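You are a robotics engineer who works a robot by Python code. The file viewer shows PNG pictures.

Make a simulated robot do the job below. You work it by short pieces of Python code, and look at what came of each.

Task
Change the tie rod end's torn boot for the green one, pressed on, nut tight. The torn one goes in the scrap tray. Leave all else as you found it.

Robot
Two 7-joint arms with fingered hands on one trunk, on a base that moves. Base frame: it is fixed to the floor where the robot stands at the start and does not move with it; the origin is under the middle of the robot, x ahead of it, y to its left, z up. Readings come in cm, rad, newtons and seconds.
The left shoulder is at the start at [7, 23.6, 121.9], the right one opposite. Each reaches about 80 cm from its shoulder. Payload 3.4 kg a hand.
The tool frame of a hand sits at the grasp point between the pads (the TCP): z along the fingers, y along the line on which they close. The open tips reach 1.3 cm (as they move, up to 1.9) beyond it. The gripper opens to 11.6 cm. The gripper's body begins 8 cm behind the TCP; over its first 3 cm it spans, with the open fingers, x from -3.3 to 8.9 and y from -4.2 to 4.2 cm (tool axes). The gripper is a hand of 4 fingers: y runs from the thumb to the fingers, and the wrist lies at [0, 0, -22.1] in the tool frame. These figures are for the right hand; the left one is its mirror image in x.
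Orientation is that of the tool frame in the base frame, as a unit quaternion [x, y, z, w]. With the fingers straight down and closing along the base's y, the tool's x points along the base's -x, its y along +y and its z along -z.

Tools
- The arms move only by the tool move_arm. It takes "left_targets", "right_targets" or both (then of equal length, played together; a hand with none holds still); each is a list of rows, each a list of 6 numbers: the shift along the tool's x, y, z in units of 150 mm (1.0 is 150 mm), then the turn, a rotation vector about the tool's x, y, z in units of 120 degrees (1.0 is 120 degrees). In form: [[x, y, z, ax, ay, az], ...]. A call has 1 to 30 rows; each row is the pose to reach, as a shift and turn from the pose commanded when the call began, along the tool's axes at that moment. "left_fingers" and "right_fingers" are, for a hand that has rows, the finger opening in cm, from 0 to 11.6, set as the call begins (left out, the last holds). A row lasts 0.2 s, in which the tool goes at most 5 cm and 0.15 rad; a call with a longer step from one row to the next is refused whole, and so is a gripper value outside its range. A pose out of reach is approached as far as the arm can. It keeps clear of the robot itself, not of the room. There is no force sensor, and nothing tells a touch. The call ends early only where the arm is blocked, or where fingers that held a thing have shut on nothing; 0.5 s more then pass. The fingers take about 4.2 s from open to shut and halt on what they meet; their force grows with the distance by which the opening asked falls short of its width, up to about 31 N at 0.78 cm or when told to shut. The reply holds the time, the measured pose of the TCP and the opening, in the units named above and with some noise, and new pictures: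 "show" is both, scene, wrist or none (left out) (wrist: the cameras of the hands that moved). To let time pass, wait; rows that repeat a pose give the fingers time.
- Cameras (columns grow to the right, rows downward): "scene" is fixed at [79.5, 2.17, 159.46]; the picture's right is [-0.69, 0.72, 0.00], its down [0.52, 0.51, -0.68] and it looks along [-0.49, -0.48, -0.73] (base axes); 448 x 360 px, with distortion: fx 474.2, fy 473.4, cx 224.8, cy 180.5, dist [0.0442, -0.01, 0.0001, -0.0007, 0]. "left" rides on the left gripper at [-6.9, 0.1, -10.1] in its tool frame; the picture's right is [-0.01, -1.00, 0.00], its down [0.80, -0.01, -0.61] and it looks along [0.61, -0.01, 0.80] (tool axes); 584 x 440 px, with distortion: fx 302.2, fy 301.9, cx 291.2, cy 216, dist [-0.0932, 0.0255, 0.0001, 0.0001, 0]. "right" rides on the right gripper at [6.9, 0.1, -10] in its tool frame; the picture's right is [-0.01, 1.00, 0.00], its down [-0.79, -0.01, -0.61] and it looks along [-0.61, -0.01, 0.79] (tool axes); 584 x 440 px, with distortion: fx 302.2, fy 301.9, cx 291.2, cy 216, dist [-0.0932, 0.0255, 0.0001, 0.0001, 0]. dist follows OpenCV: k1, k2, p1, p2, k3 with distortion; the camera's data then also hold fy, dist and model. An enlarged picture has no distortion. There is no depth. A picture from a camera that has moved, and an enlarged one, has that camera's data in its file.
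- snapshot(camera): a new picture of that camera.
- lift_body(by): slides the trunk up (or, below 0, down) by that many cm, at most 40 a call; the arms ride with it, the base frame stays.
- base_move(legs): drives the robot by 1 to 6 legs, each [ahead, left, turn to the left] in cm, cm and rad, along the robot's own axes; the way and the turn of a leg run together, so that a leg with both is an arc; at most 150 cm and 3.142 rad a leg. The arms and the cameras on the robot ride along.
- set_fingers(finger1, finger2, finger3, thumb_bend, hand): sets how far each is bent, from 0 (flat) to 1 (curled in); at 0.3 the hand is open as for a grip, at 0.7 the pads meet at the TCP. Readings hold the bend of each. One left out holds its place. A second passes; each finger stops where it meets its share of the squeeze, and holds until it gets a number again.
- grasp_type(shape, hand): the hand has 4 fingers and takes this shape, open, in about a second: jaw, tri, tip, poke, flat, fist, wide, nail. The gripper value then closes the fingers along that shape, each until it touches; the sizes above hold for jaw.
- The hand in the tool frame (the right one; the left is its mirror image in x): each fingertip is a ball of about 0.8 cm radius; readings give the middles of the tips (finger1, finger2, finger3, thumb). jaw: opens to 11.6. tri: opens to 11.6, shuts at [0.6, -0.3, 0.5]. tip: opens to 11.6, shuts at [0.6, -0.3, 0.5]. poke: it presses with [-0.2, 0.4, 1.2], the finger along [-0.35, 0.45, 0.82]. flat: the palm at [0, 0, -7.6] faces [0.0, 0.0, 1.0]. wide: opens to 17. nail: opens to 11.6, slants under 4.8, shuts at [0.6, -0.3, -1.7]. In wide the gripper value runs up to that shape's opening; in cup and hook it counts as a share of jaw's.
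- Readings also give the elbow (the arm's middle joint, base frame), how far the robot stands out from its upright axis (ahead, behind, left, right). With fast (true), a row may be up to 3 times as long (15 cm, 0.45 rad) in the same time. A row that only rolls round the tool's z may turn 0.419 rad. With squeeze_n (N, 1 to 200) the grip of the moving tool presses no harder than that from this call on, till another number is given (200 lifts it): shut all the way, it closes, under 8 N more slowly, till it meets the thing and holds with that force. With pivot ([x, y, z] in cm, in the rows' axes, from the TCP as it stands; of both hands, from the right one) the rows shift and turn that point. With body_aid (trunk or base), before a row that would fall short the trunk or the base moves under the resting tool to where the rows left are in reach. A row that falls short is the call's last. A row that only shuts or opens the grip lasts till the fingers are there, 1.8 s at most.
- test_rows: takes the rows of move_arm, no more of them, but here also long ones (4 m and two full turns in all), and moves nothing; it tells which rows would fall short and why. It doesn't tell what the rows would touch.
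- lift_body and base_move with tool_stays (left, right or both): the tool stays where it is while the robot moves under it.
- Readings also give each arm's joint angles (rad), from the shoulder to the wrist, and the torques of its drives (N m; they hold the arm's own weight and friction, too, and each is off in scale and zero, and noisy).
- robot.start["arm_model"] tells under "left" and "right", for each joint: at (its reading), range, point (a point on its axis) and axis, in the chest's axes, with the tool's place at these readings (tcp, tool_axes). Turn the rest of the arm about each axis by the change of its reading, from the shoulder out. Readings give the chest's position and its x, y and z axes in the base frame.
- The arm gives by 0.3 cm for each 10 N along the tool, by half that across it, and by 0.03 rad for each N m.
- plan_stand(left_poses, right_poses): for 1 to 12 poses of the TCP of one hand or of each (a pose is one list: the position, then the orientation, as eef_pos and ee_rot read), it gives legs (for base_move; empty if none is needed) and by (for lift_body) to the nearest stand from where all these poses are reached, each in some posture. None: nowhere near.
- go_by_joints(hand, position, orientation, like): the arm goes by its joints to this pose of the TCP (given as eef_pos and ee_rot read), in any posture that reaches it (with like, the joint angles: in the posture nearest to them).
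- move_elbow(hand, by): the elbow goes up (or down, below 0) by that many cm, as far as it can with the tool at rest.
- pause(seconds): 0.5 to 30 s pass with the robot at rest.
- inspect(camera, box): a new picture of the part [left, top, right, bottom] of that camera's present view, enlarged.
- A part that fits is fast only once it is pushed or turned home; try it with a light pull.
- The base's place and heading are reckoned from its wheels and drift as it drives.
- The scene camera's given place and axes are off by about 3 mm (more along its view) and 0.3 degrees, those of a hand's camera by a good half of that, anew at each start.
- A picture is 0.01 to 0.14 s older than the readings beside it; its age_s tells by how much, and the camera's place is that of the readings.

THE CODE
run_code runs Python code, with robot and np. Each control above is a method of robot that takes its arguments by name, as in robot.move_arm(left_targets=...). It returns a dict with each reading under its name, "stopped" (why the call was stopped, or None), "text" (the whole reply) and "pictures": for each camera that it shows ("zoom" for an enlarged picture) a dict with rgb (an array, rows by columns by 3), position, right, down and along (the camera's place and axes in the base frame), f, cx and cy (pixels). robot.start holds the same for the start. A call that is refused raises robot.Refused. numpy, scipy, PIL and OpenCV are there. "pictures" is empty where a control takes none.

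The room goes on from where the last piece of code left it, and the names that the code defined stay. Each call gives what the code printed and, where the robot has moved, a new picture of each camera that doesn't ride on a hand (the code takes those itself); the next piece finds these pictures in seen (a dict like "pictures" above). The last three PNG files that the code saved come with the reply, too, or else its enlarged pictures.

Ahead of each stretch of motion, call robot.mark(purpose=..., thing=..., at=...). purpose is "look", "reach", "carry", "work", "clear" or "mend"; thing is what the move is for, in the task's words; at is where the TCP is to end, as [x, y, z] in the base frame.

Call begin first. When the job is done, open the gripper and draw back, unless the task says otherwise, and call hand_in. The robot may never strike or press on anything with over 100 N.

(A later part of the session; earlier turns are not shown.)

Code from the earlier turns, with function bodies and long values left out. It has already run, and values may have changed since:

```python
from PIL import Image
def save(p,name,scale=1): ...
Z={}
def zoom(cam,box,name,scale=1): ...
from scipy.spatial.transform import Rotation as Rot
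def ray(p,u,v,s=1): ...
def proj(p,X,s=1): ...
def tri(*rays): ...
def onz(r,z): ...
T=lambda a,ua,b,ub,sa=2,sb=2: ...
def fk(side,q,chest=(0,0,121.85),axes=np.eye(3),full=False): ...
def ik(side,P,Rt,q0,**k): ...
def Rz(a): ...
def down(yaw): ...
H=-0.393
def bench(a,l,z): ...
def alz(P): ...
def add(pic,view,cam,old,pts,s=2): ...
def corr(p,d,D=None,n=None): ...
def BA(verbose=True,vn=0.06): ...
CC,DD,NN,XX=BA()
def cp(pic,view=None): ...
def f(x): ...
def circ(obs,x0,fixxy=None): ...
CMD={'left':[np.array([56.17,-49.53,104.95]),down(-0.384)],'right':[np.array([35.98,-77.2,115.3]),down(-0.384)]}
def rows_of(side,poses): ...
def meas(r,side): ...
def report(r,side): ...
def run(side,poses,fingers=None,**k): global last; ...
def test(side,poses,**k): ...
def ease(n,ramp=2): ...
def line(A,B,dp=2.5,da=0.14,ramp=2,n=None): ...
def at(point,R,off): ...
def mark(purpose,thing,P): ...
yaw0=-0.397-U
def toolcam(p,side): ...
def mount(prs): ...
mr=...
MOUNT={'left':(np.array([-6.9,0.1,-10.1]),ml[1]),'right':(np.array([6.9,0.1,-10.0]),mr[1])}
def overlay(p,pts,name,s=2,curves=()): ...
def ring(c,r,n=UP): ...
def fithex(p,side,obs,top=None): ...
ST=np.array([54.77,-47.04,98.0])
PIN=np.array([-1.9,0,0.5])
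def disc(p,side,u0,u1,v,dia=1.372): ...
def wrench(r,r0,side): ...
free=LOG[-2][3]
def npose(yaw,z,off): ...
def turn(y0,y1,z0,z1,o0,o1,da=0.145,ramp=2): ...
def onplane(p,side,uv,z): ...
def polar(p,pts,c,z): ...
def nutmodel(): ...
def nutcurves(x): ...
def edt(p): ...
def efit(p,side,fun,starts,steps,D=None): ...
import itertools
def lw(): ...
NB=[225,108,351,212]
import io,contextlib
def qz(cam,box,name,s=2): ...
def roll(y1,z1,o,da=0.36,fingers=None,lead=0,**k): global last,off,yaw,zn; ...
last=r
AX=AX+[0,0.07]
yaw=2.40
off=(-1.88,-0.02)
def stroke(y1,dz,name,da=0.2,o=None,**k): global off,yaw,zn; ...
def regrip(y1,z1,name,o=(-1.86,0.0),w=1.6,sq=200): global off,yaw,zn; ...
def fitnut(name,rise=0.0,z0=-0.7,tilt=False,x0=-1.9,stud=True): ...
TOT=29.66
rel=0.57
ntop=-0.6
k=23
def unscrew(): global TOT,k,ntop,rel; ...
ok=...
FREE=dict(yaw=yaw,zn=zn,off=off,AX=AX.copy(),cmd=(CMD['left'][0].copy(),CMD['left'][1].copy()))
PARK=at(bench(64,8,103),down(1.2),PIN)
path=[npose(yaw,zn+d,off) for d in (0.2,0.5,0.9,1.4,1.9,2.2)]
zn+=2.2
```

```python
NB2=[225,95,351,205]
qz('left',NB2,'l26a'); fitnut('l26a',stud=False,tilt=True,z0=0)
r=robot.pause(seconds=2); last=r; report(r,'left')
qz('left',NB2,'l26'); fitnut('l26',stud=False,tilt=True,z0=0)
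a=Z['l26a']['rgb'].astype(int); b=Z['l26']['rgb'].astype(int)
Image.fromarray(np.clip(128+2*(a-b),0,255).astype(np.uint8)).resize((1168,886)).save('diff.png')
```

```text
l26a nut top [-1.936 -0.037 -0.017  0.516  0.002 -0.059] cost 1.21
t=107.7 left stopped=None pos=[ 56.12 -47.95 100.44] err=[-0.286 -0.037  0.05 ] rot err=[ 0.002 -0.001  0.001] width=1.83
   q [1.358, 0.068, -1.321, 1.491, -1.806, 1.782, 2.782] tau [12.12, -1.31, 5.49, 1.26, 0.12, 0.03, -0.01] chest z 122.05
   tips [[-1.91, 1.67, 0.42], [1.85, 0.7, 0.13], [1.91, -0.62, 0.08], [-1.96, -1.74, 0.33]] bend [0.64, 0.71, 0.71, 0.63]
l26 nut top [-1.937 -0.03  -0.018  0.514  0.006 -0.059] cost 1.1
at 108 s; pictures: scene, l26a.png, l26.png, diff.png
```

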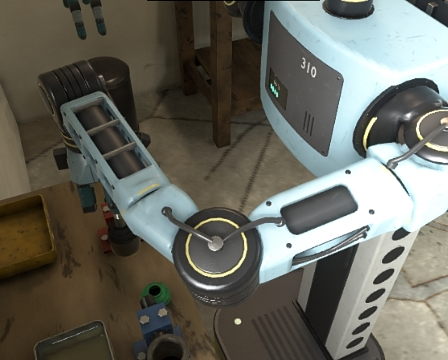

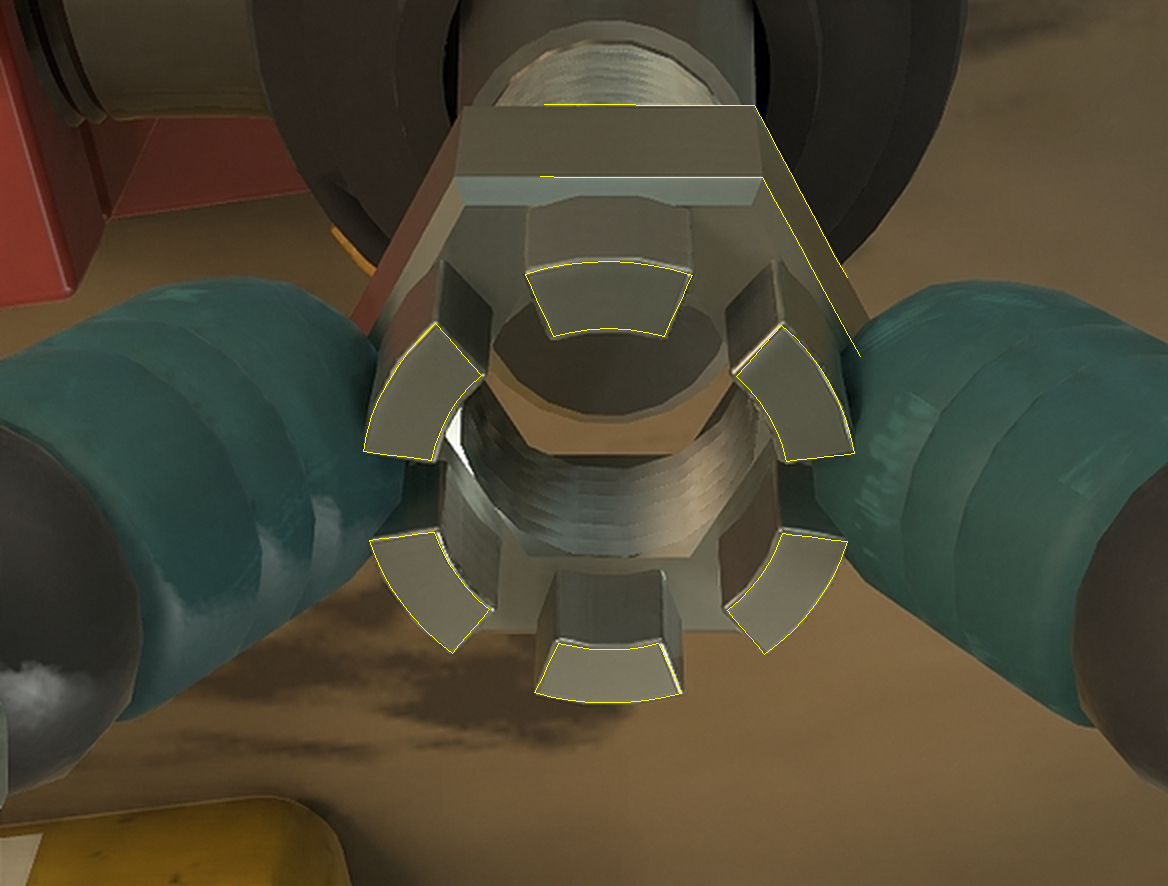

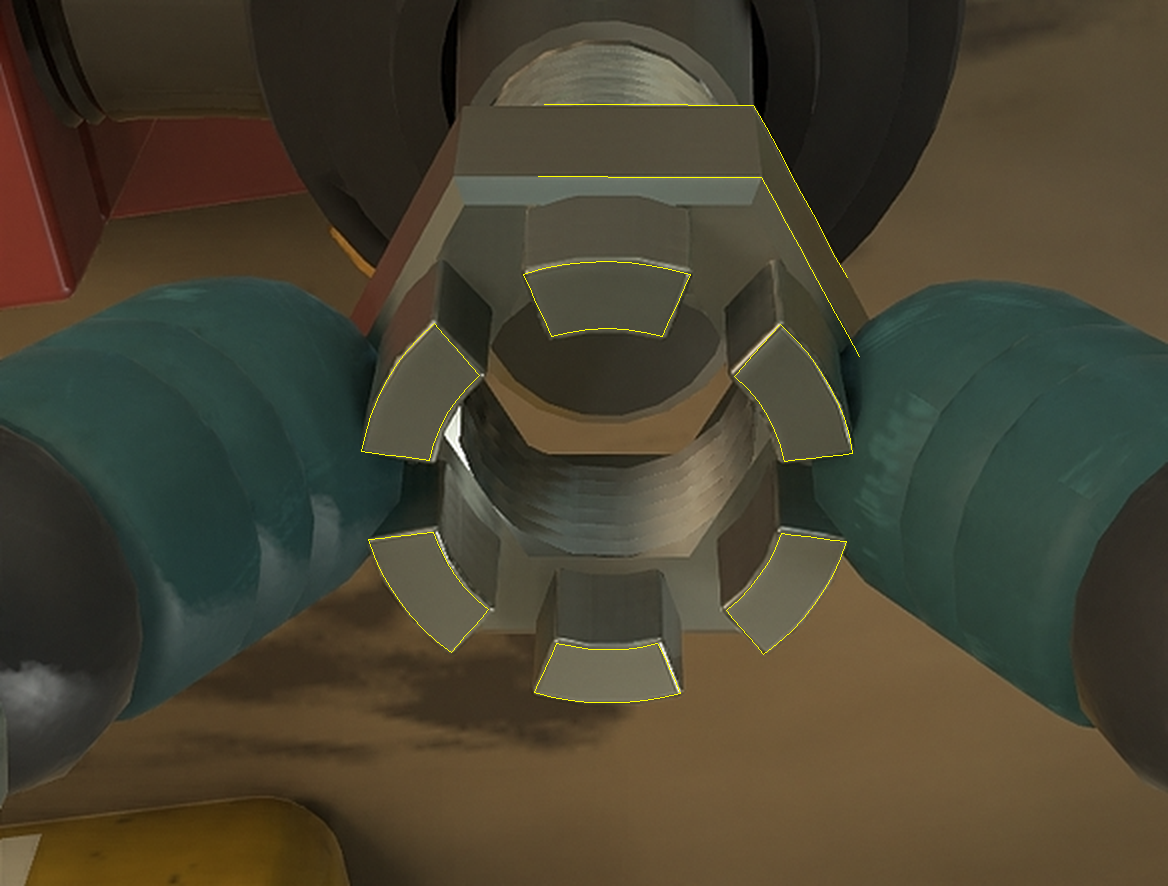

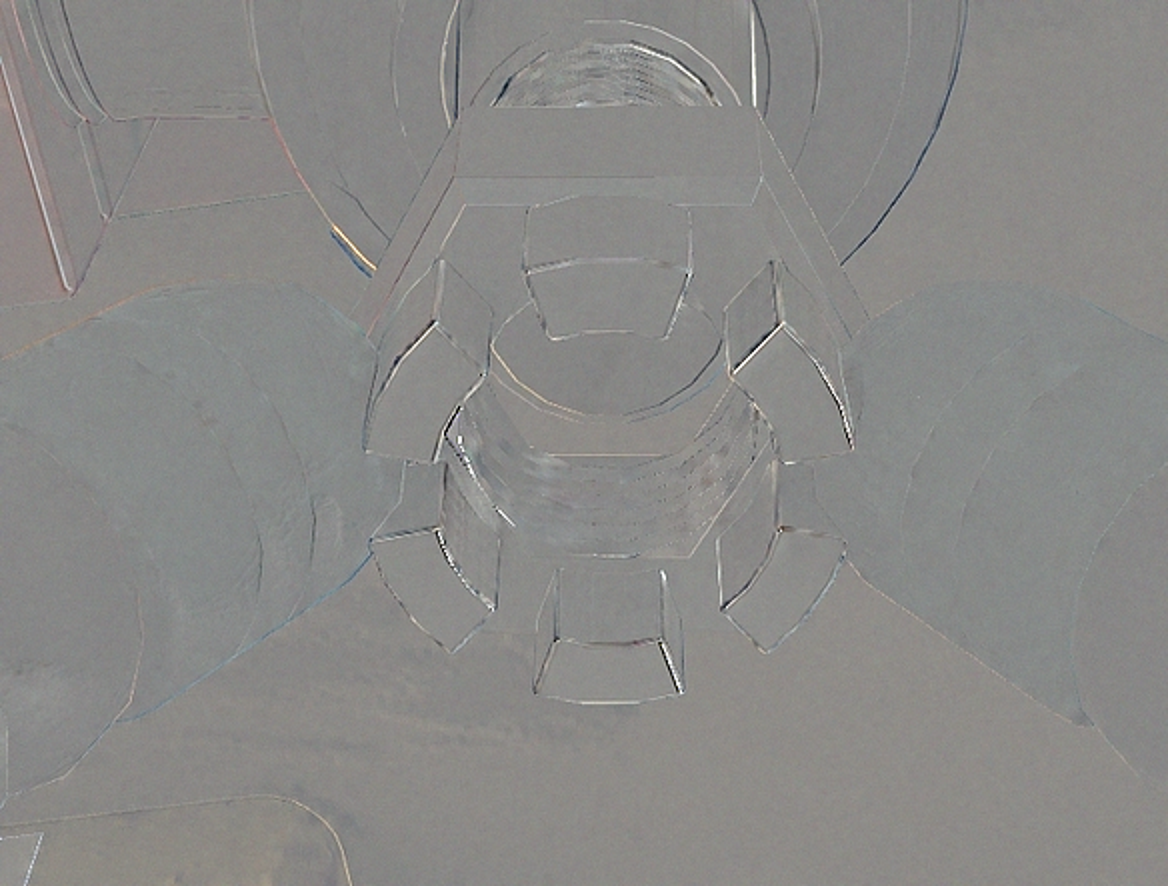

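```python
print('card base',alz(onz(ray(Z['l3_card'],1167-580,885-790,2),82)),alz(onz(ray(Z['l3_card'],1167-378,885-490,2),82)))
print('pan corner',alz(onz(ray(Z['l3_nut'],555,630,2),82)))
print('bench left end',alz(onz(ray(Z['l3'],430,525,1.5),82)))
print('stud',alz(ST),'green',alz(XX['green']),'un',alz(XX['un']),'t1',alz(XX['t1']),'t2',alz(XX['t2']))
from scipy.interpolate import PchipInterpolator
def spline(way,dp=3.0,da=0.14,ramp=3):
    """smooth path through poses; first is the start"""
    R0=way[0][1]; V=np.array([np.r_[P,Rot.from_matrix(R0.T@R).as_rotvec()] for P,R in way])
    seg=np.maximum(np.linalg.norm(np.diff(V[:,:3],axis=0),axis=1)/dp,np.linalg.norm(np.diff(V[:,3:],axis=0),axis=1)/da)
    t=np.r_[0,np.cumsum(seg)]; f=PchipInterpolator(t/t[-1],V); n=max(2,int(t[-1]))
    while True:
        W=f(ease(n,ramp)); d=np.diff(np.r_[V[:1],W],axis=0)
        if np.linalg.norm(d[:,:3],axis=1).max()<=min(4.9,dp*1.2) and np.linalg.norm(d[:,3:],axis=1).max()<=da*1.04: break
        n+=1
    return [(w[:3],R0@Rot.from_rotvec(w[3:]).as_matrix()) for w in W]
PARK=at(bench(67,14,101),down(2.6),PIN)
c=CMD['left']
path=spline([tuple(c),(c[0]+bench(0,0.8,0.8),c[1]),(c[0]+bench(-0.3,6,1.3),c[1]),PARK],dp=3.2); print(len(path)); test('left',path)
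```

```text
card base [74.845 10.852 82.   ] [74.769 21.948 82.   ]
pan corner [76.343 -9.174 82.   ]
bench left end [93.788 20.475 82.   ]
stud [ 68.609 -22.479  98.   ] green [ 66.538 -12.786  85.008] un [67.274 -3.137 94.33 ] t1 [ 81.368 -28.808  85.509] t2 [ 81.451 -43.819  85.327]
13
every row is in reach
left fingertips at the last pose, as now bent (base frame): [[66.1, -14.1, 101.1], [69.8, -15.2, 101.4], [70.6, -14.1, 101.4], [67.9, -11.1, 101.1]]
at 108 s; pictures: scene
```

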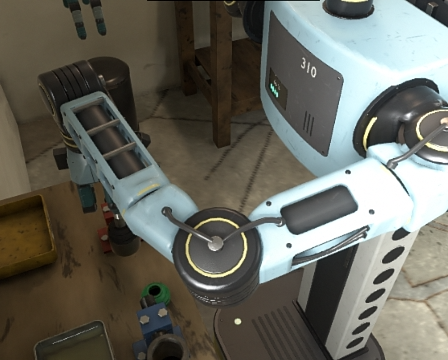

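```python
mark('carry','nut',PARK[0])
r=run('left',path,show='wrist'); save(r['pictures']['left'],'l.png',1.5)
def nutcheck(name):
    qz('left',NB2,name); x,_=fitnut(name,stud=False,tilt=True,z0=0); return x
nutcheck('l27')
qz('scene',[85,185,165,265],'s27',2)
```

```text
t=111.7 left stopped=None pos=[ 68.5  -13.7  101.25] err=[-0.382  0.005 -0.25 ] rot err=[0.    0.    0.001] width=1.83
   q [1.237, 1.26, -1.15, 2.04, -1.614, 1.709, 2.168] tau [7.69, 2.18, 5.14, 0.35, 0.16, 0.03, 0.08] chest z 121.99
   tips [[-1.91, 1.67, 0.42], [1.85, 0.7, 0.13], [1.91, -0.62, 0.08], [-1.96, -1.74, 0.33]] bend [0.64, 0.71, 0.71, 0.63]
l27 nut top [-1.928 -0.033  0.001  0.515  0.005 -0.062] cost 0.92
at 112 s; pictures: scene, l.png, l27.png, s27.png
```

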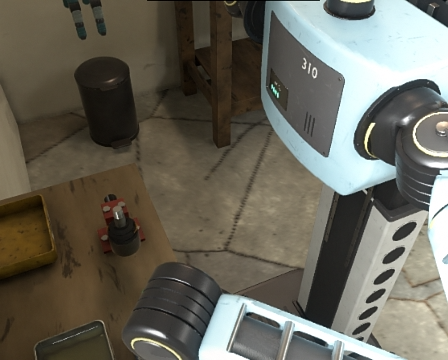

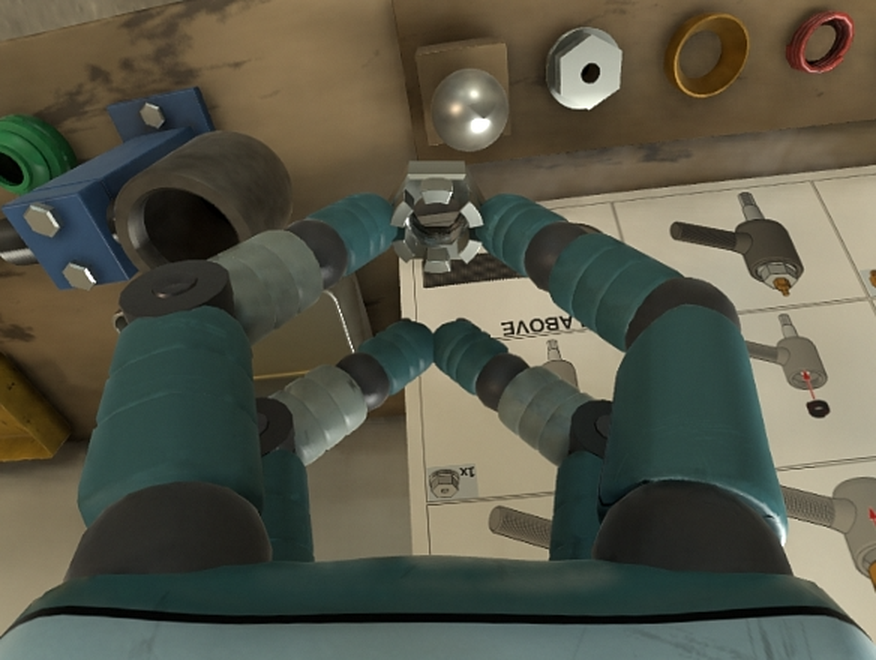

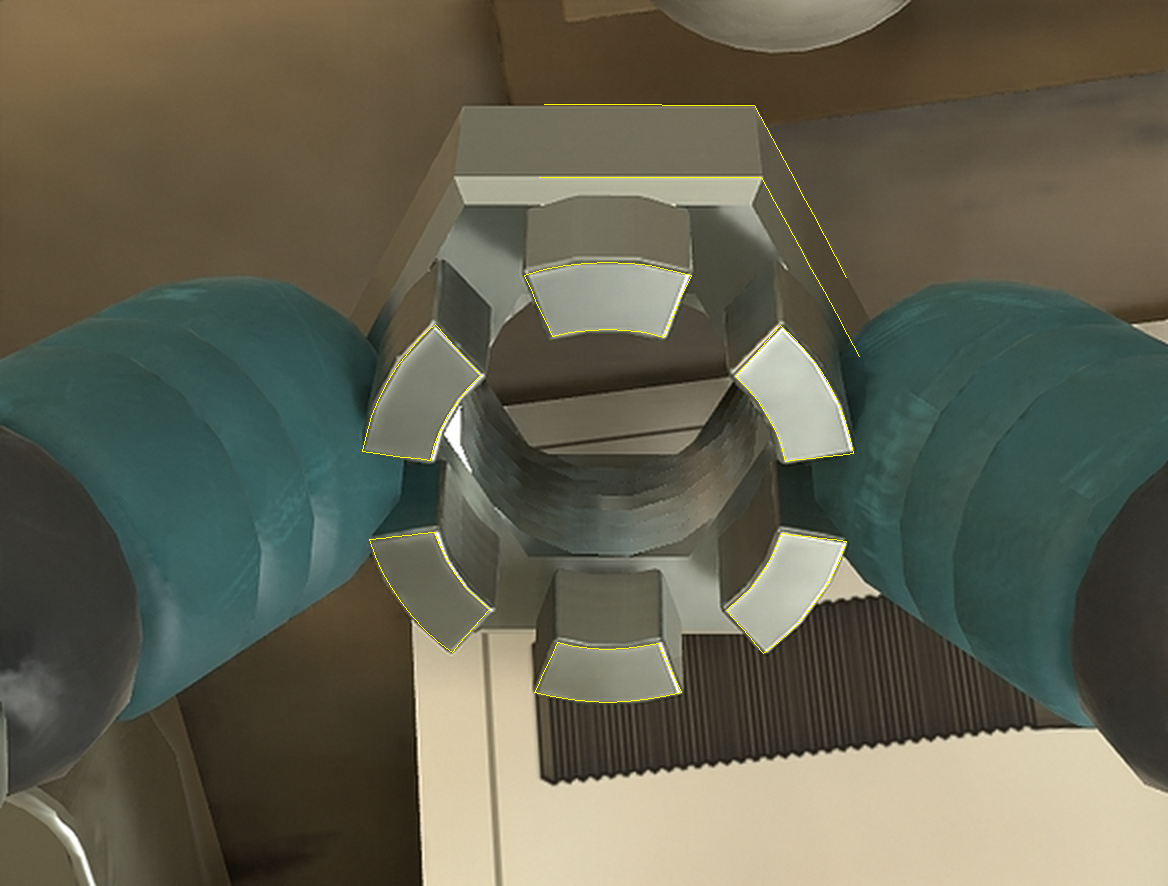

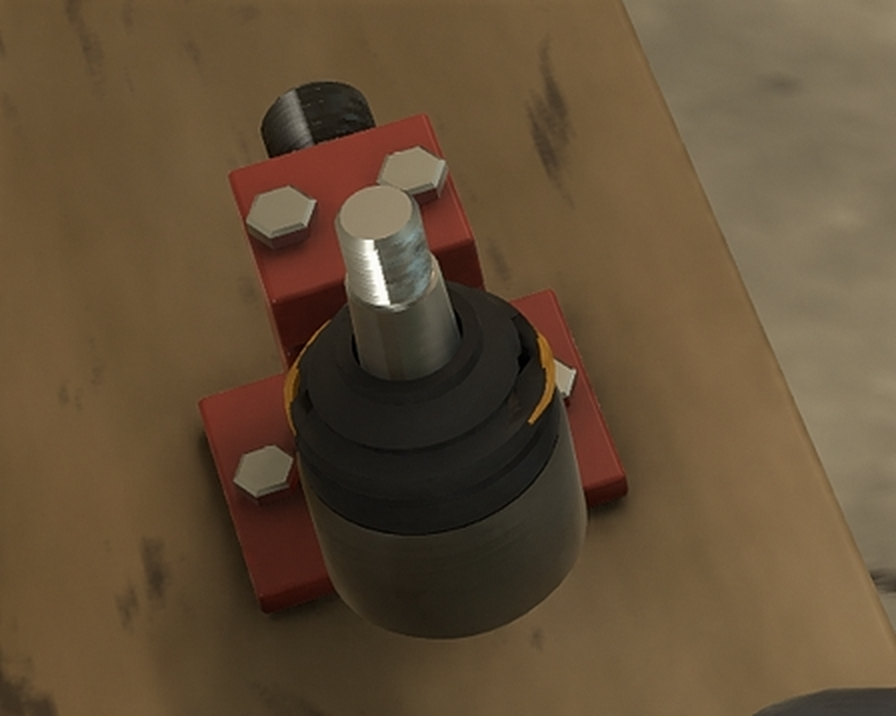

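```python
def sc(name): return cp(name,'s')
def toolray(name,uv,P,R):
    o,d=ray(sc(name),uv[0],uv[1],2); return R.T@(o-P),R.T@d
R4=down(yaw0); P4=ST-R4@np.array([-1.85,-0.06,-0.95])
R8=down(2.342); P8=ST-R8@np.array([-1.45,-0.08,-0.88])
R7=down(-0.397); P7=ST-R7@np.array([-1.29,0,-0.95])
def ony(r,ax,v): o,d=r; return o+d*(v-o[ax])/d[ax]
print('box in s8 (y=-0.8)',[ony(toolray('s8',u,P8,R8),1,-0.8) for u in [(143,121),(108,20),(196,121)]])
print('box in s4 (x=5.5)',[ony(toolray('s4',u,P4,R4),0,5.5) for u in [(283,225),(355,228),(305,322),(375,326)]])
print('cam in s7 (y=0)',[ony(toolray('s7',u,P7,R7),1,0) for u in [(38,105),(145,192),(187,145),(110,58)]])
print('body in s7 (y=3)',[ony(toolray('s7',u,P7,R7),1,3) for u in [(385,235),(335,120)]])
print('stub end',alz(tri(ray(cp('l1_all' if 0 else 'r_oth'),503,480,2),ray(corr(Z['l1'],CC['left']),123,200,1.5))[0]))
YB=H+0.8
tg=(np.array([ST[0],ST[1],103.]),down(YB))
path=spline([tuple(CMD['right']),tg],dp=3.5); print(len(path)); test('right',path)
```

```text
box in s8 (y=-0.8) [array([ 4.723, -0.8  , -9.437]), array([  4.72 ,  -0.8  , -12.507]), array([ 3.572, -0.8  , -9.43 ])]
box in s4 (x=5.5) [array([  5.5  ,   0.091, -13.338]), array([  5.5  ,  -1.383, -13.437]), array([  5.5  ,   0.275, -10.392]), array([  5.5  ,  -1.198, -10.466])]
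cam in s7 (y=0) [array([ -9.038,   0.   , -12.39 ]), array([-7.622,  0.   , -9.134]), array([ -6.495,   0.   , -10.128]), array([ -7.389,   0.   , -13.108])]
body in s7 (y=3) [array([-3.166,  3.   , -8.847]), array([ -3.499,   3.   , -12.517])]
stub end [68.722 -7.345 92.315]
12
right hand would fall short: row 11, 12 (row 11: joint 1, 2 at its end (1 is at the shoulder); short by 1.8 cm and 0.035 rad; another posture of the arm reaches the last pose; with body_aid the robot looks for a place from which the rows are in reach)
right fingertips at the last pose, as now bent (base frame): [[50.3, -41.5, 102.6], [53.8, -40.0, 102.6], [59.0, -52.1, 102.6], [55.5, -53.6, 102.6]]
at 112 s; pictures: scene
```

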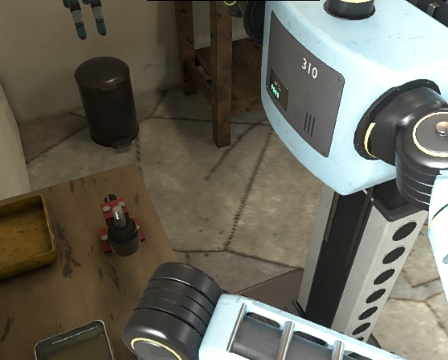

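```python
ch=dict(chest=np.array(last['chest position']),axes=last['chest axes'])
q0=np.array(last['right_joint angles'])
PRE=(bench(68.3,-23.5,105),down(YB))
for seed in ([1.3,0.45,-1.25,1.8,-1.7,1.8,2.1],[1.6,0.5,-1.6,1.8,-1.5,1.6,2.2],[1.9,0.5,-1.9,1.8,-1.3,1.4,2.2]):
    q1,e=ik('right',*PRE,np.array(seed),**ch); print(q1,e)
    for t in np.linspace(0,1,6):
        P,R,pts,_=fk('right',q0+(q1-q0)*t,full=True,**ch); print('  ',alz(P),alz(R[:,2]),alz(pts[3]))
```

```text
[ 1.37   0.508 -1.198  1.902 -1.653  1.883  2.127] 2.069777351281859e-05
   [ 62.535 -57.213 115.441] [-0.001  0.    -1.   ] [ 32.927 -64.163 135.815]
   [ 63.466 -56.028 110.173] [-0.013  0.182 -0.983] [ 34.464 -67.335 127.616]
   [ 65.817 -50.333 105.758] [-0.066  0.295 -0.953] [ 39.376 -67.403 120.493]
   [ 68.125 -41.682 103.67 ] [-0.126  0.3   -0.946] [ 46.436 -64.41  116.167]
   [ 69.052 -32.139 103.771] [-0.128  0.189 -0.974] [ 53.75  -58.77  115.451]
   [ 68.3 -23.5 105. ] [-0. -0. -1.] [ 59.348 -51.192 118.047]
[ 1.674  0.565 -1.522  1.902 -1.453  1.639  2.123] 2.043701885635359e-05
   [ 62.535 -57.213 115.441] [-0.001  0.    -1.   ] [ 32.927 -64.163 135.815]
   [ 63.885 -55.409 110.387] [ 0.021  0.233 -0.972] [ 33.996 -67.321 127.671]
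   [ 66.7   -48.534 106.586] [-0.021  0.382 -0.924] [ 39.16  -67.471 121.122]
   [ 68.826 -38.941 105.21 ] [-0.097  0.396 -0.913] [ 46.693 -64.696 118.242]
   [ 69.013 -29.726 105.173] [-0.119  0.258 -0.959] [ 54.078 -59.445 119.726]
   [ 68.3 -23.5 105. ] [-0. -0. -1.] [ 58.955 -52.423 124.734]
[ 1.958  0.54  -1.823  1.902 -1.27   1.423  2.077] 1.9961386270890423e-05
   [ 62.535 -57.213 115.441] [-0.001  0.    -1.   ] [ 32.927 -64.163 135.815]
   [ 64.388 -54.469 110.458] [ 0.05   0.29  -0.956] [ 33.798 -67.382 127.356]
   [ 67.615 -45.989 107.389] [ 0.008  0.475 -0.88 ] [ 39.542 -67.402 121.159]
   [ 69.205 -35.234 106.781] [-0.091  0.491 -0.867] [ 47.623 -64.394 119.759]
   [ 68.462 -26.6   106.364] [-0.127  0.319 -0.939] [ 54.623 -58.946 123.54 ]
   [ 68.3 -23.5 105. ] [-0. -0. -1.] [ 57.776 -51.883 130.782]
at 112 s; pictures: none, as the robot has not moved
```

```python
q1,e=ik('right',*PRE,np.array([1.55,0.5,-1.5,1.8,-1.5,1.65,2.2]),**ch)
mark('reach','torn boot',[ST[0],ST[1],92.5])
r=robot.go_by_joints(hand='right',position=[float(x) for x in PRE[0]],orientation=[float(x) for x in Rot.from_matrix(PRE[1]).as_quat()],like=[float(x) for x in q1])
last=r; CMD['right']=[PRE[0].copy(),PRE[1]]; report(r,'right')
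nutcheck('l28')
p=robot.snapshot(camera='right')['pictures']['right']; Z['r28']=p; save(p,'r.png',1.5)
qz('right',[150,0,450,200],'r28z')
```

```text
t=115.4 right stopped=None pos=[ 53.99 -47.98 104.98] err=[-0.104 -0.115 -0.02 ] rot err=[-0.     0.002 -0.002] width=11.57
   q [1.6, 0.562, -1.438, 1.913, -1.497, 1.7, 2.138] tau [12.28, 0.5, 5.93, -0.64, -0.03, 0.04, 0.09] chest z 122.0
   tips [[1.92, 6.65, 0.53], [-1.94, 6.61, 0.57], [-1.91, -6.65, 0.52], [1.92, -6.6, 0.5]] bend [0.3, 0.3, 0.3, 0.3]
l28 nut top [-1.929 -0.03  -0.006  0.51   0.005 -0.064] cost 0.92
at 115 s; pictures: scene, l28.png, r.png, r28z.png
```

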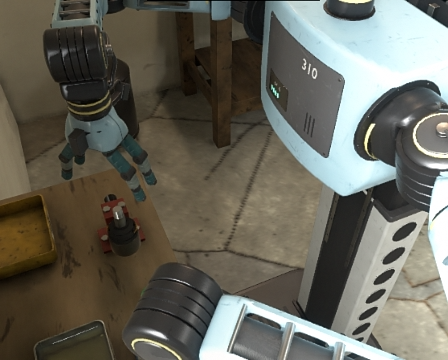

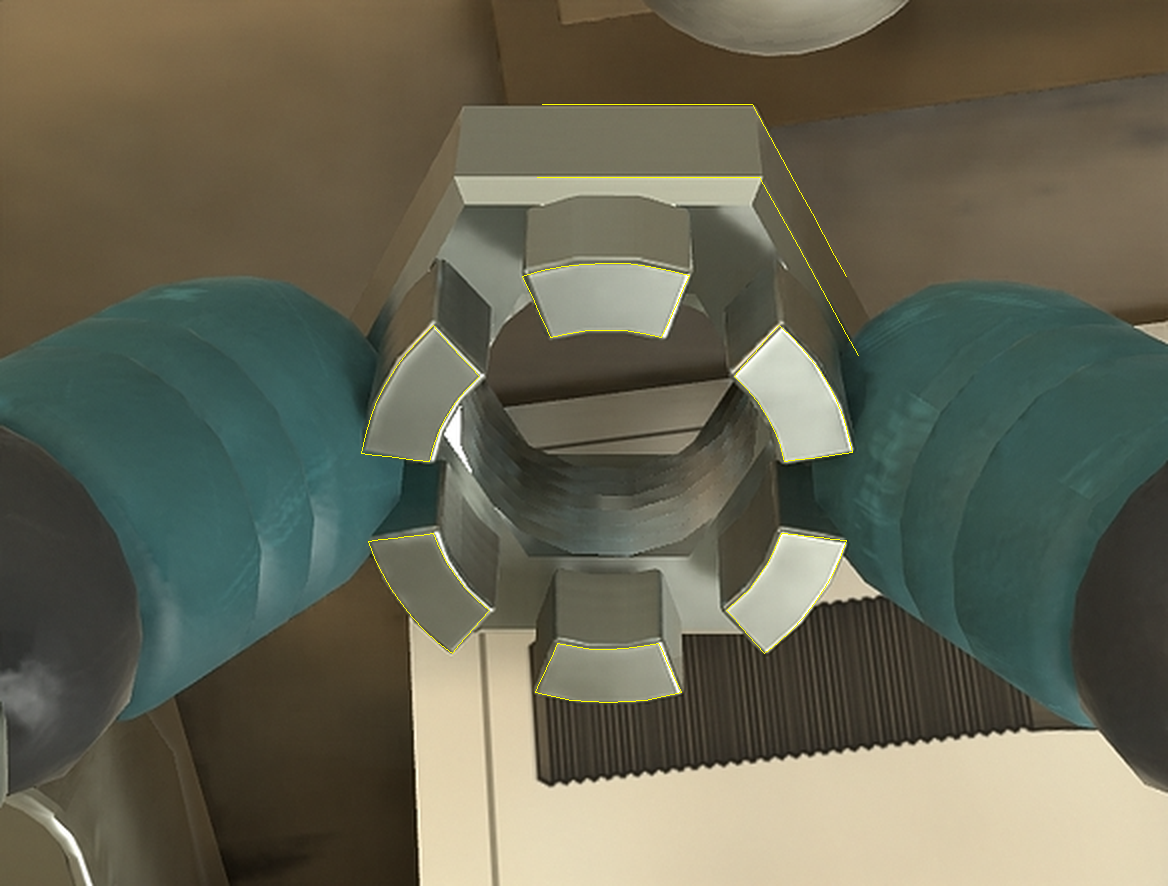

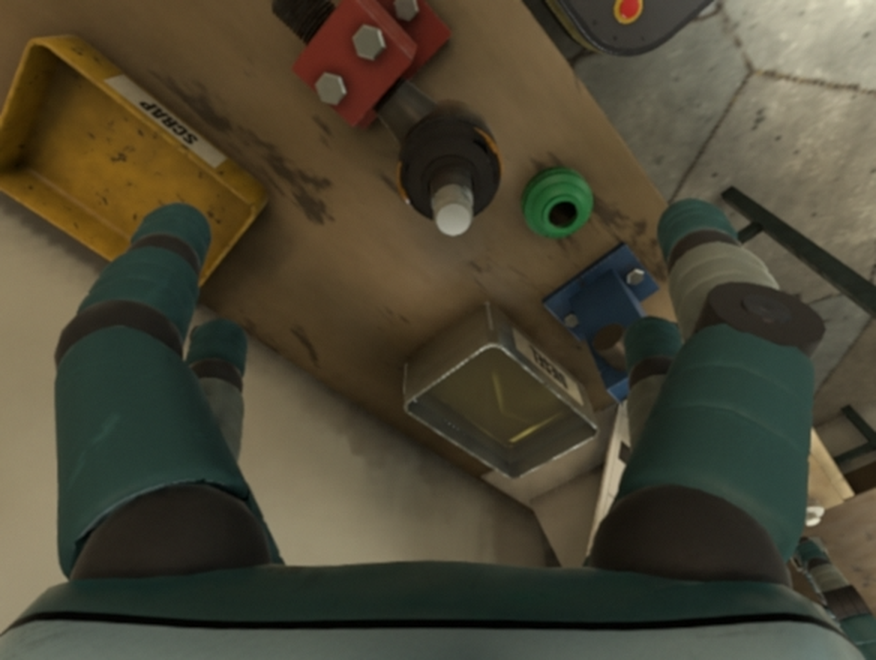

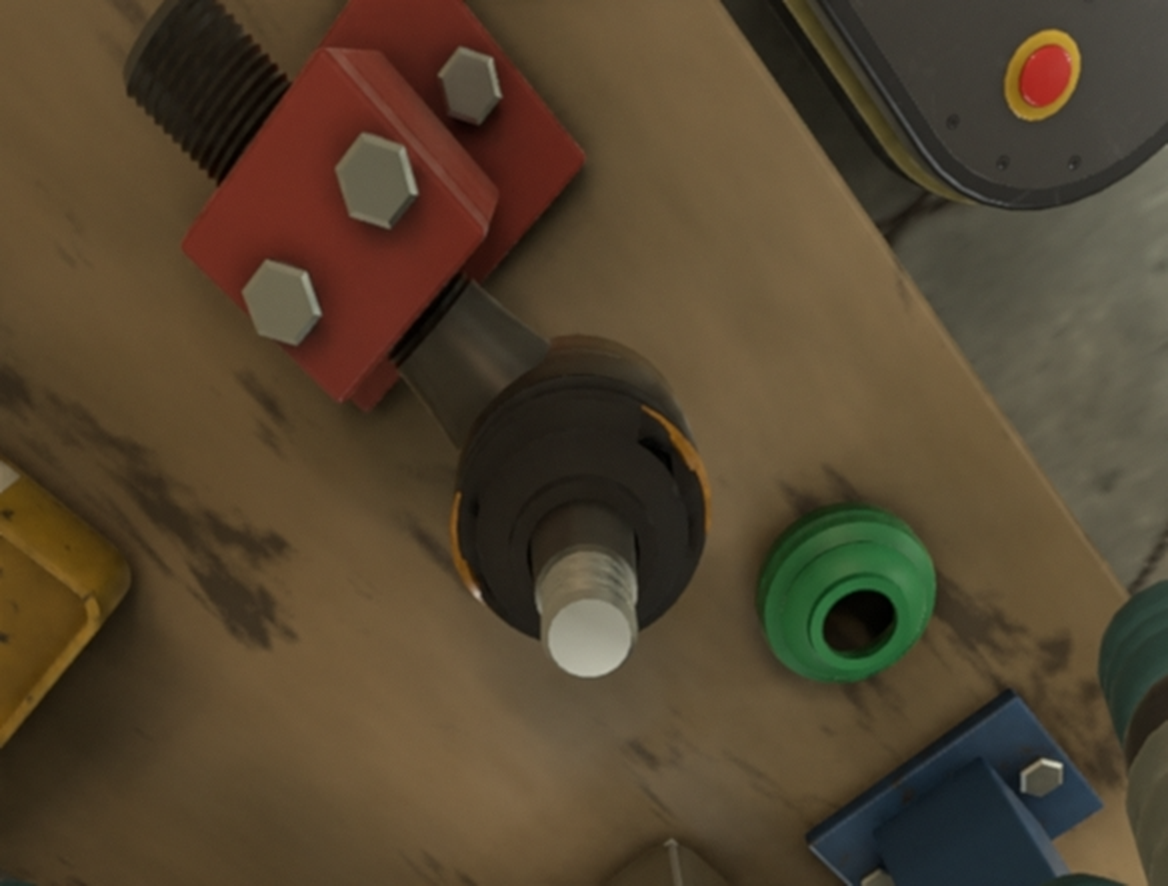

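```python
add('r28z','r28','right',0,dict(stud=(589,637),bn=(376,181),bf=(280,303),pn=(470,86),green=(858,624),t1=(91,603)))
CC,DD,NN,XX=BA(vn=0.1)
q=cp('r28z','r28'); print('cam',q['position'],Z['r28z']['position'])
MOUNT['right']=(np.array([6.86,0.05,-10.0]),mr[1])
qt=toolcam(Z['r28'],'right'); tips=np.array([[1.9,6.6,0.5],[-1.9,6.6,0.5],[-1.9,-6.6,0.5],[1.9,-6.6,0.5]])
overlay(qt,tips,'ov.png',curves=[ring(t,0.8,t-qt['position']) for t in tips])
qt=toolcam(Z['l1'],'left'); overlay(qt,tips,'ov2.png',curves=[ring(t,0.8,t-qt['position']) for t in tips])
print(disc(Z['r28z'],'right',547.5,631,637))
```

```text
cost 10.688569638960317 max res 1.0559782629333465
D [-0.183  0.553 -0.001]
scene [-0.174 -0.246 -0.188] [ 4.889 -1.546 -0.346] sd [0.206 0.232 0.363]
left [0.045 0.017 0.179] [ 0.017  0.742 -1.302] sd [0.073 0.108 0.142]
right [0.046 0.021 0.073] [ 1.309 -0.421 -0.74 ] sd [0.1   0.12  0.147]
s [ 0.003 -0.024  0.024] [-0.363  0.261  0.118]
r0 [-0.014  0.059 -0.03 ] [0.222 0.024 0.083]
l1 [-0.13   0.055 -0.032] [0.763 0.307 0.345]
r1 [-0.012  0.006 -0.006] [ 0.254  0.286 -0.056]
l2 [ 0.099 -0.065  0.014] [-0.727 -0.313  0.033]
l3 [-0.    -0.007 -0.001] [-0.021  0.001 -0.006]
r28 [ 0.055 -0.025  0.032] [-0.478 -0.265  0.057]
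bf [ 53.297 -53.806  91.222] [0.075 0.077 0.199]
bn [ 50.673 -52.724  91.238] [0.076 0.074 0.199]
green [ 56.405 -37.212  84.892] [0.084 0.085 0.22 ]
pf [ 55.018 -54.476  83.233] [0.087 0.09  0.248]
pn [ 49.021 -52.03   83.1  ] [0.086 0.082 0.23 ]
stud [ 54.615 -46.97   97.92 ] [0.07  0.065 0.175]
t1 [ 63.991 -57.673  85.424] [0.145 0.146 0.287]
t2 [ 58.309 -71.649  85.215] [0.166 0.198 0.309]
uf [ 63.397 -29.653  94.246] [0.1   0.11  0.197]
un [ 60.793 -28.568  94.233] [0.097 0.112 0.196]
cam [ 47.844 -50.559 115.017] [ 47.75 -50.6  115.03]
[-0.775  0.618  6.987]
at 115 s; pictures: ov.png, ov2.png
```

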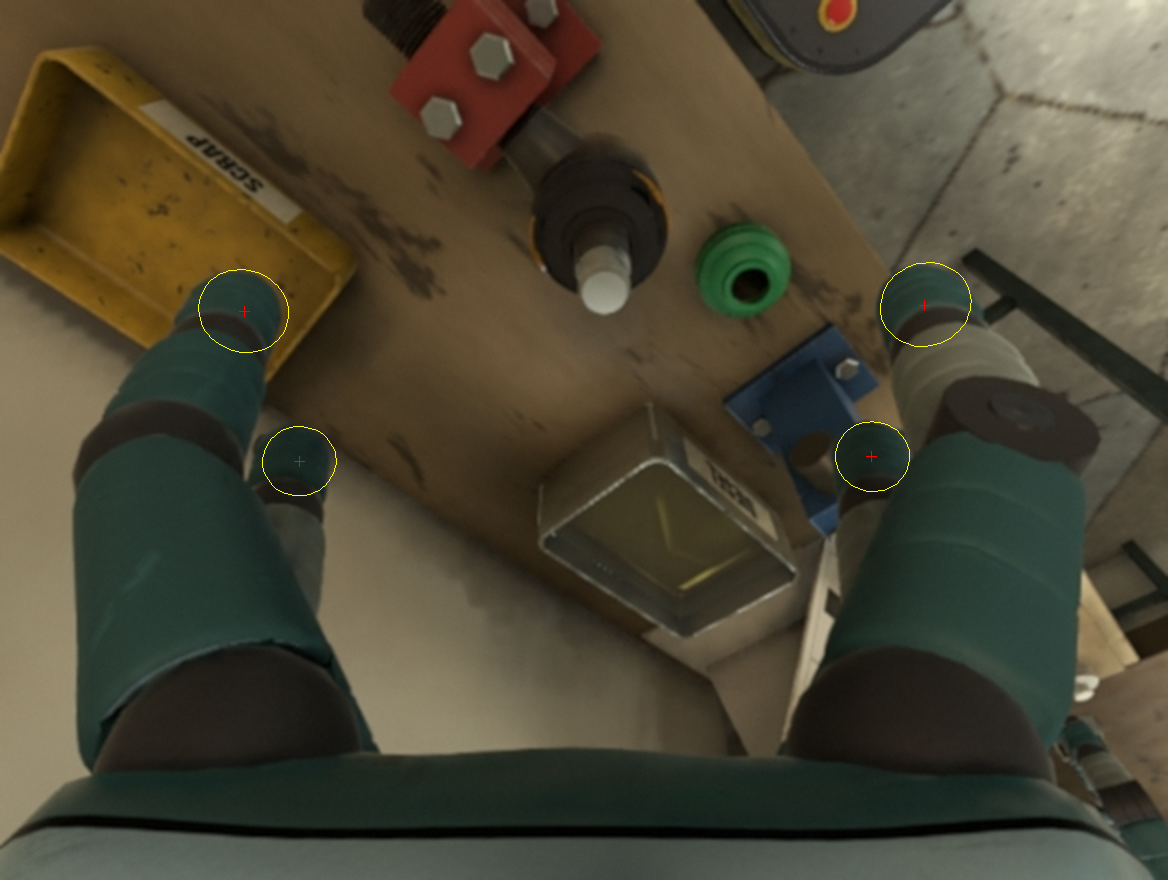

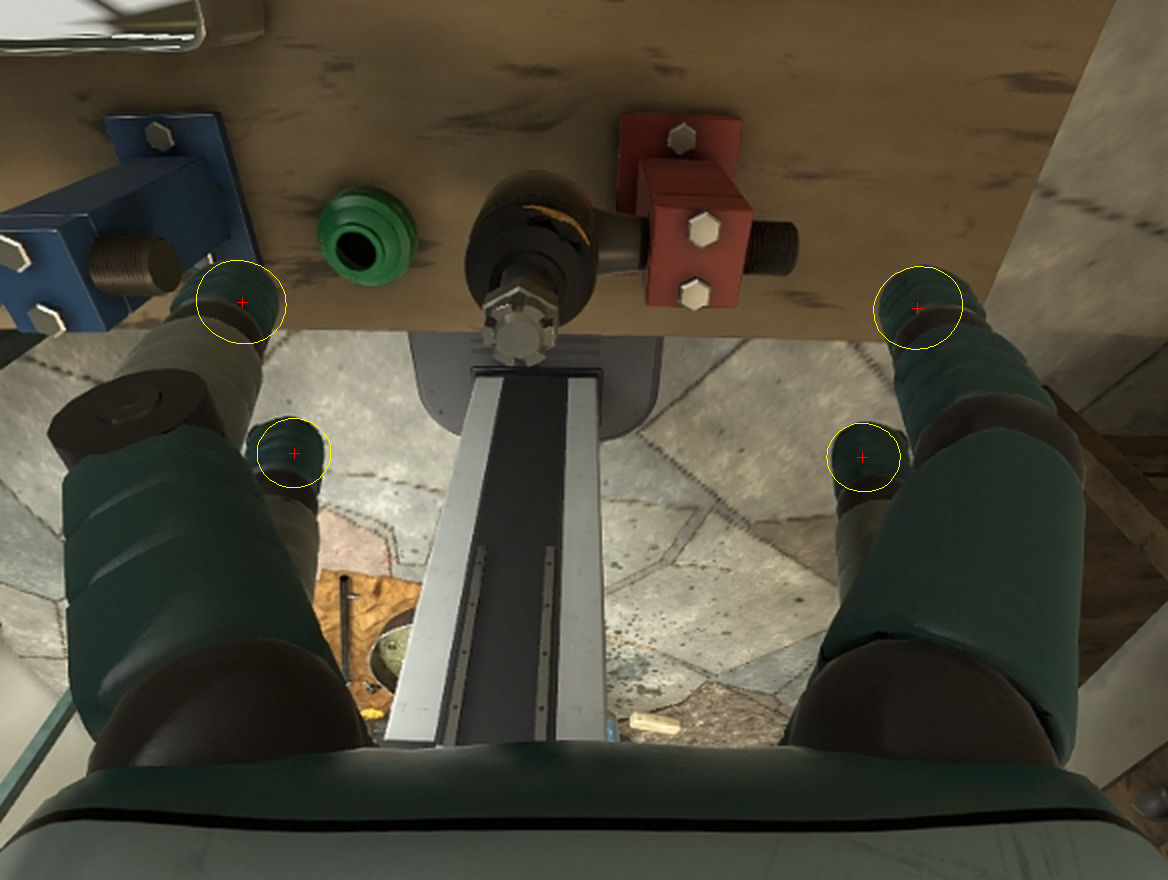

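```python
MOUNT['right']=(np.array([6.86,0.12,-10.0]),mr[1])
SR=np.array([54.58,-46.94,97.96]); RB=down(YB)
def bp(z,d=(0,0)): return (np.array([SR[0]+d[0],SR[1]+d[1],z]),RB)
path=spline([tuple(CMD['right']),bp(100),bp(92.5)],dp=1.2,ramp=2); print(len(path))
mark('reach','torn boot',path[-1][0])
r=run('right',path,fingers=5.6,show='wrist'); rfree=r
RBX=[170,110,415,330]
qz('right',RBX,'r29'); qz('scene',[80,180,170,265],'s29',2)
```

```text
11
t=118.2 right stopped=None pos=[ 54.67 -47.    92.52] err=[ 0.09 -0.06  0.02] rot err=[-0.     0.002 -0.002] width=5.64
   q [1.4, 0.525, -1.609, 1.869, -1.749, 1.494, 2.133] tau [12.2, 0.59, 6.0, 0.8, -0.01, 0.03, 0.07] chest z 122.0
   tips [[1.86, 3.6, 0.38], [-1.97, 3.62, 0.43], [-1.86, -3.63, 0.49], [1.86, -3.58, 0.44]] bend [0.51, 0.51, 0.51, 0.51]
at 118 s; pictures: scene, r29.png, s29.png
```

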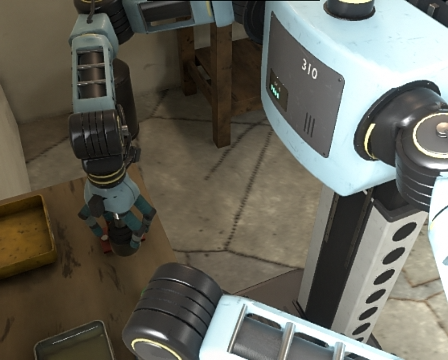

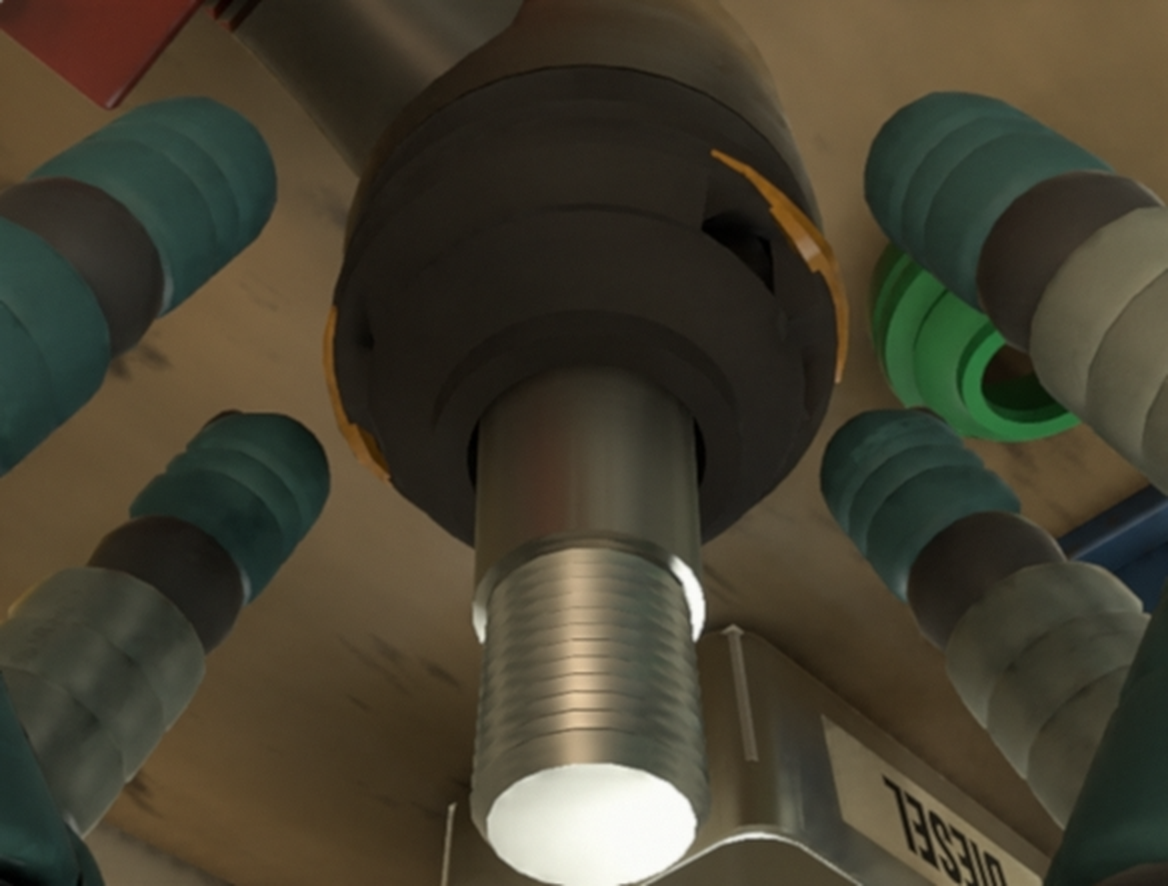

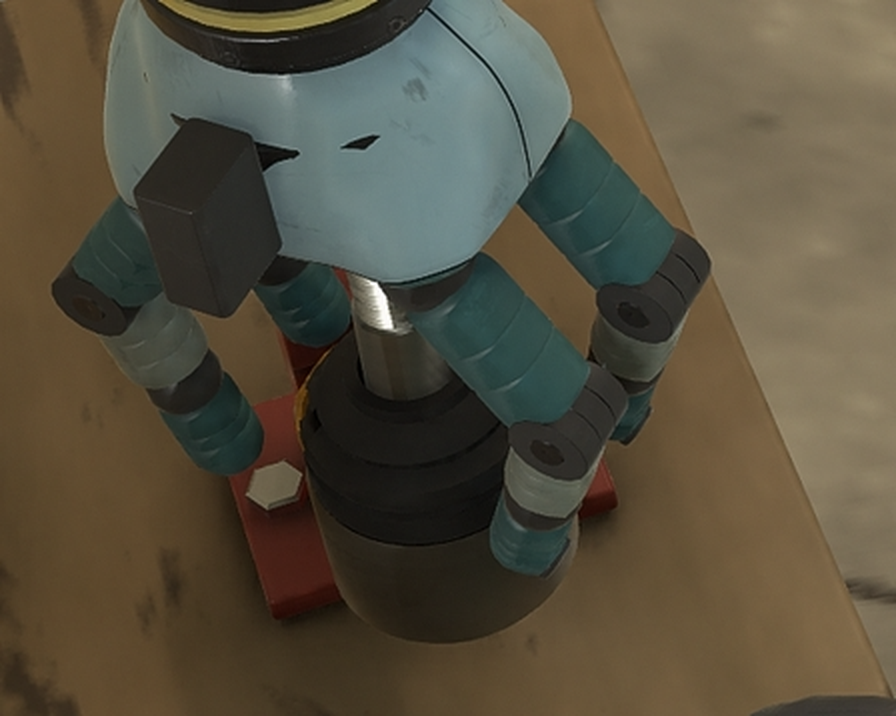

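```python
print(disc(Z['r29'],'right',488,696,826))
def half(c,r,sgn=1,lim=0.0):
    t=np.linspace(-np.arccos(lim),np.arccos(lim),41); return np.array(c)+r*np.c_[sgn*np.cos(t),np.sin(t),0*t]
def studcurves(x): return [ring(x,0.686),half(x+[0,0,6.79],2.584,1,0.4)]
def fitstud(name,x0,fun=studcurves,rng=0.3):
    st=[np.array(x0)+d for d in itertools.product(np.arange(-rng,rng+.01,.06),np.arange(-rng,rng+.01,.06),[-.3,-.15,0,.15,.3])]
    c,x=efit(Z[name],'right',fun,st,[.05,.05,.08]); print(name,x,round(c,2)); overlay(toolcam(Z[name],'right'),[],name+'.png',curves=fun(x)); return x
x=fitstud('r29',[0,0.1,-5.46])
```

```text
[ 0.039  0.129 -5.39 ]
r29 [ 0.092  0.118 -5.444] 1.09
at 118 s; pictures: r29.png
```

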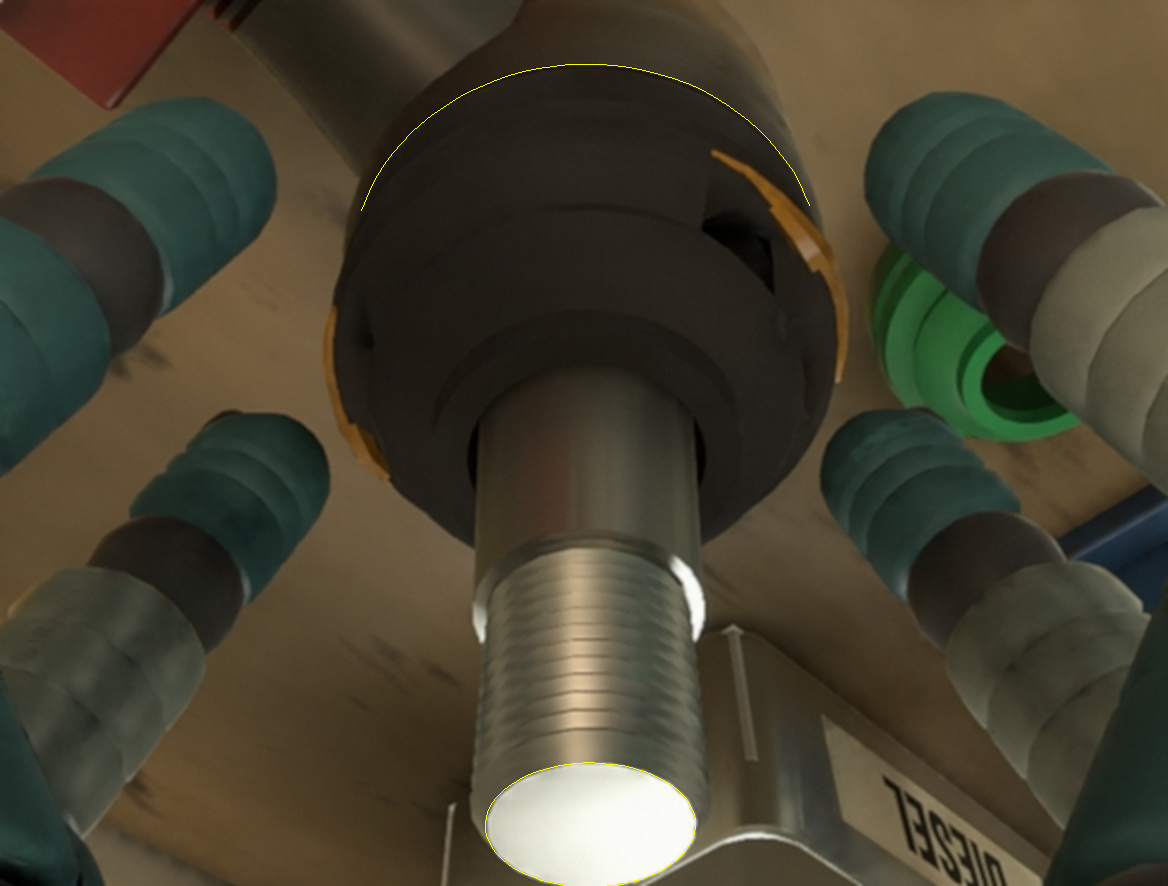

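```python
SR[:2]+=(RB@np.array([0.08,0.11,0]))[:2]
def rw():
    w=wrench(last,rfree,'right'); print('force on hand',w,'tool',CMD['right'][1].T@w[:3])
mark('work','torn boot',bp(94.2)[0])
r=run('right',[bp(92.35)]*6,fingers=2.6); rw()
qz('right',RBX,'r30')
r=run('right',[bp(92.35+d) for d in (0.2,0.45,0.7,0.95,1.2,1.45,1.7)]); rw()
qz('right',RBX,'r31'); qz('scene',[80,180,170,265],'s31',2)
```

```text
t=120.1 right stopped=None pos=[ 54.55 -46.78  92.38] err=[0.087 0.091 0.03 ] rot err=[0.004 0.001 0.004] width=3.56
   q [1.396, 0.525, -1.613, 1.874, -1.754, 1.491, 2.136] tau [12.18, -0.28, 6.18, 1.49, 0.56, 0.15, 0.14] chest z 121.97
   tips [[1.89, 2.38, 0.36], [-1.88, 2.32, 0.35], [-1.89, -2.35, 0.47], [1.94, -2.34, 0.25]] bend [0.6, 0.6, 0.59, 0.58]
force on hand [ 2.275 -1.187 -1.997  0.039 -0.027  0.069] tool [-1.62  -1.991  1.997]
t=122.1 right stopped=None pos=[ 54.4  -46.72  93.93] err=[-0.063  0.151 -0.12 ] rot err=[-0.     0.002 -0.   ] width=3.53
   q [1.419, 0.529, -1.59, 1.887, -1.724, 1.52, 2.143] tau [12.64, -0.42, 6.06, 0.37, 0.03, 0.03, 0.07] chest z 121.89
   tips [[1.89, 2.38, 0.36], [-1.92, 2.39, 0.41], [-1.89, -2.35, 0.47], [1.97, -2.27, 0.32]] bend [0.59, 0.6, 0.59, 0.58]
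force on hand [-0.398 -0.42  -0.46   0.065 -0.103  0.001] tool [ 0.532 -0.229  0.46 ]
at 122 s; pictures: scene, r30.png, r31.png, s31.png
```

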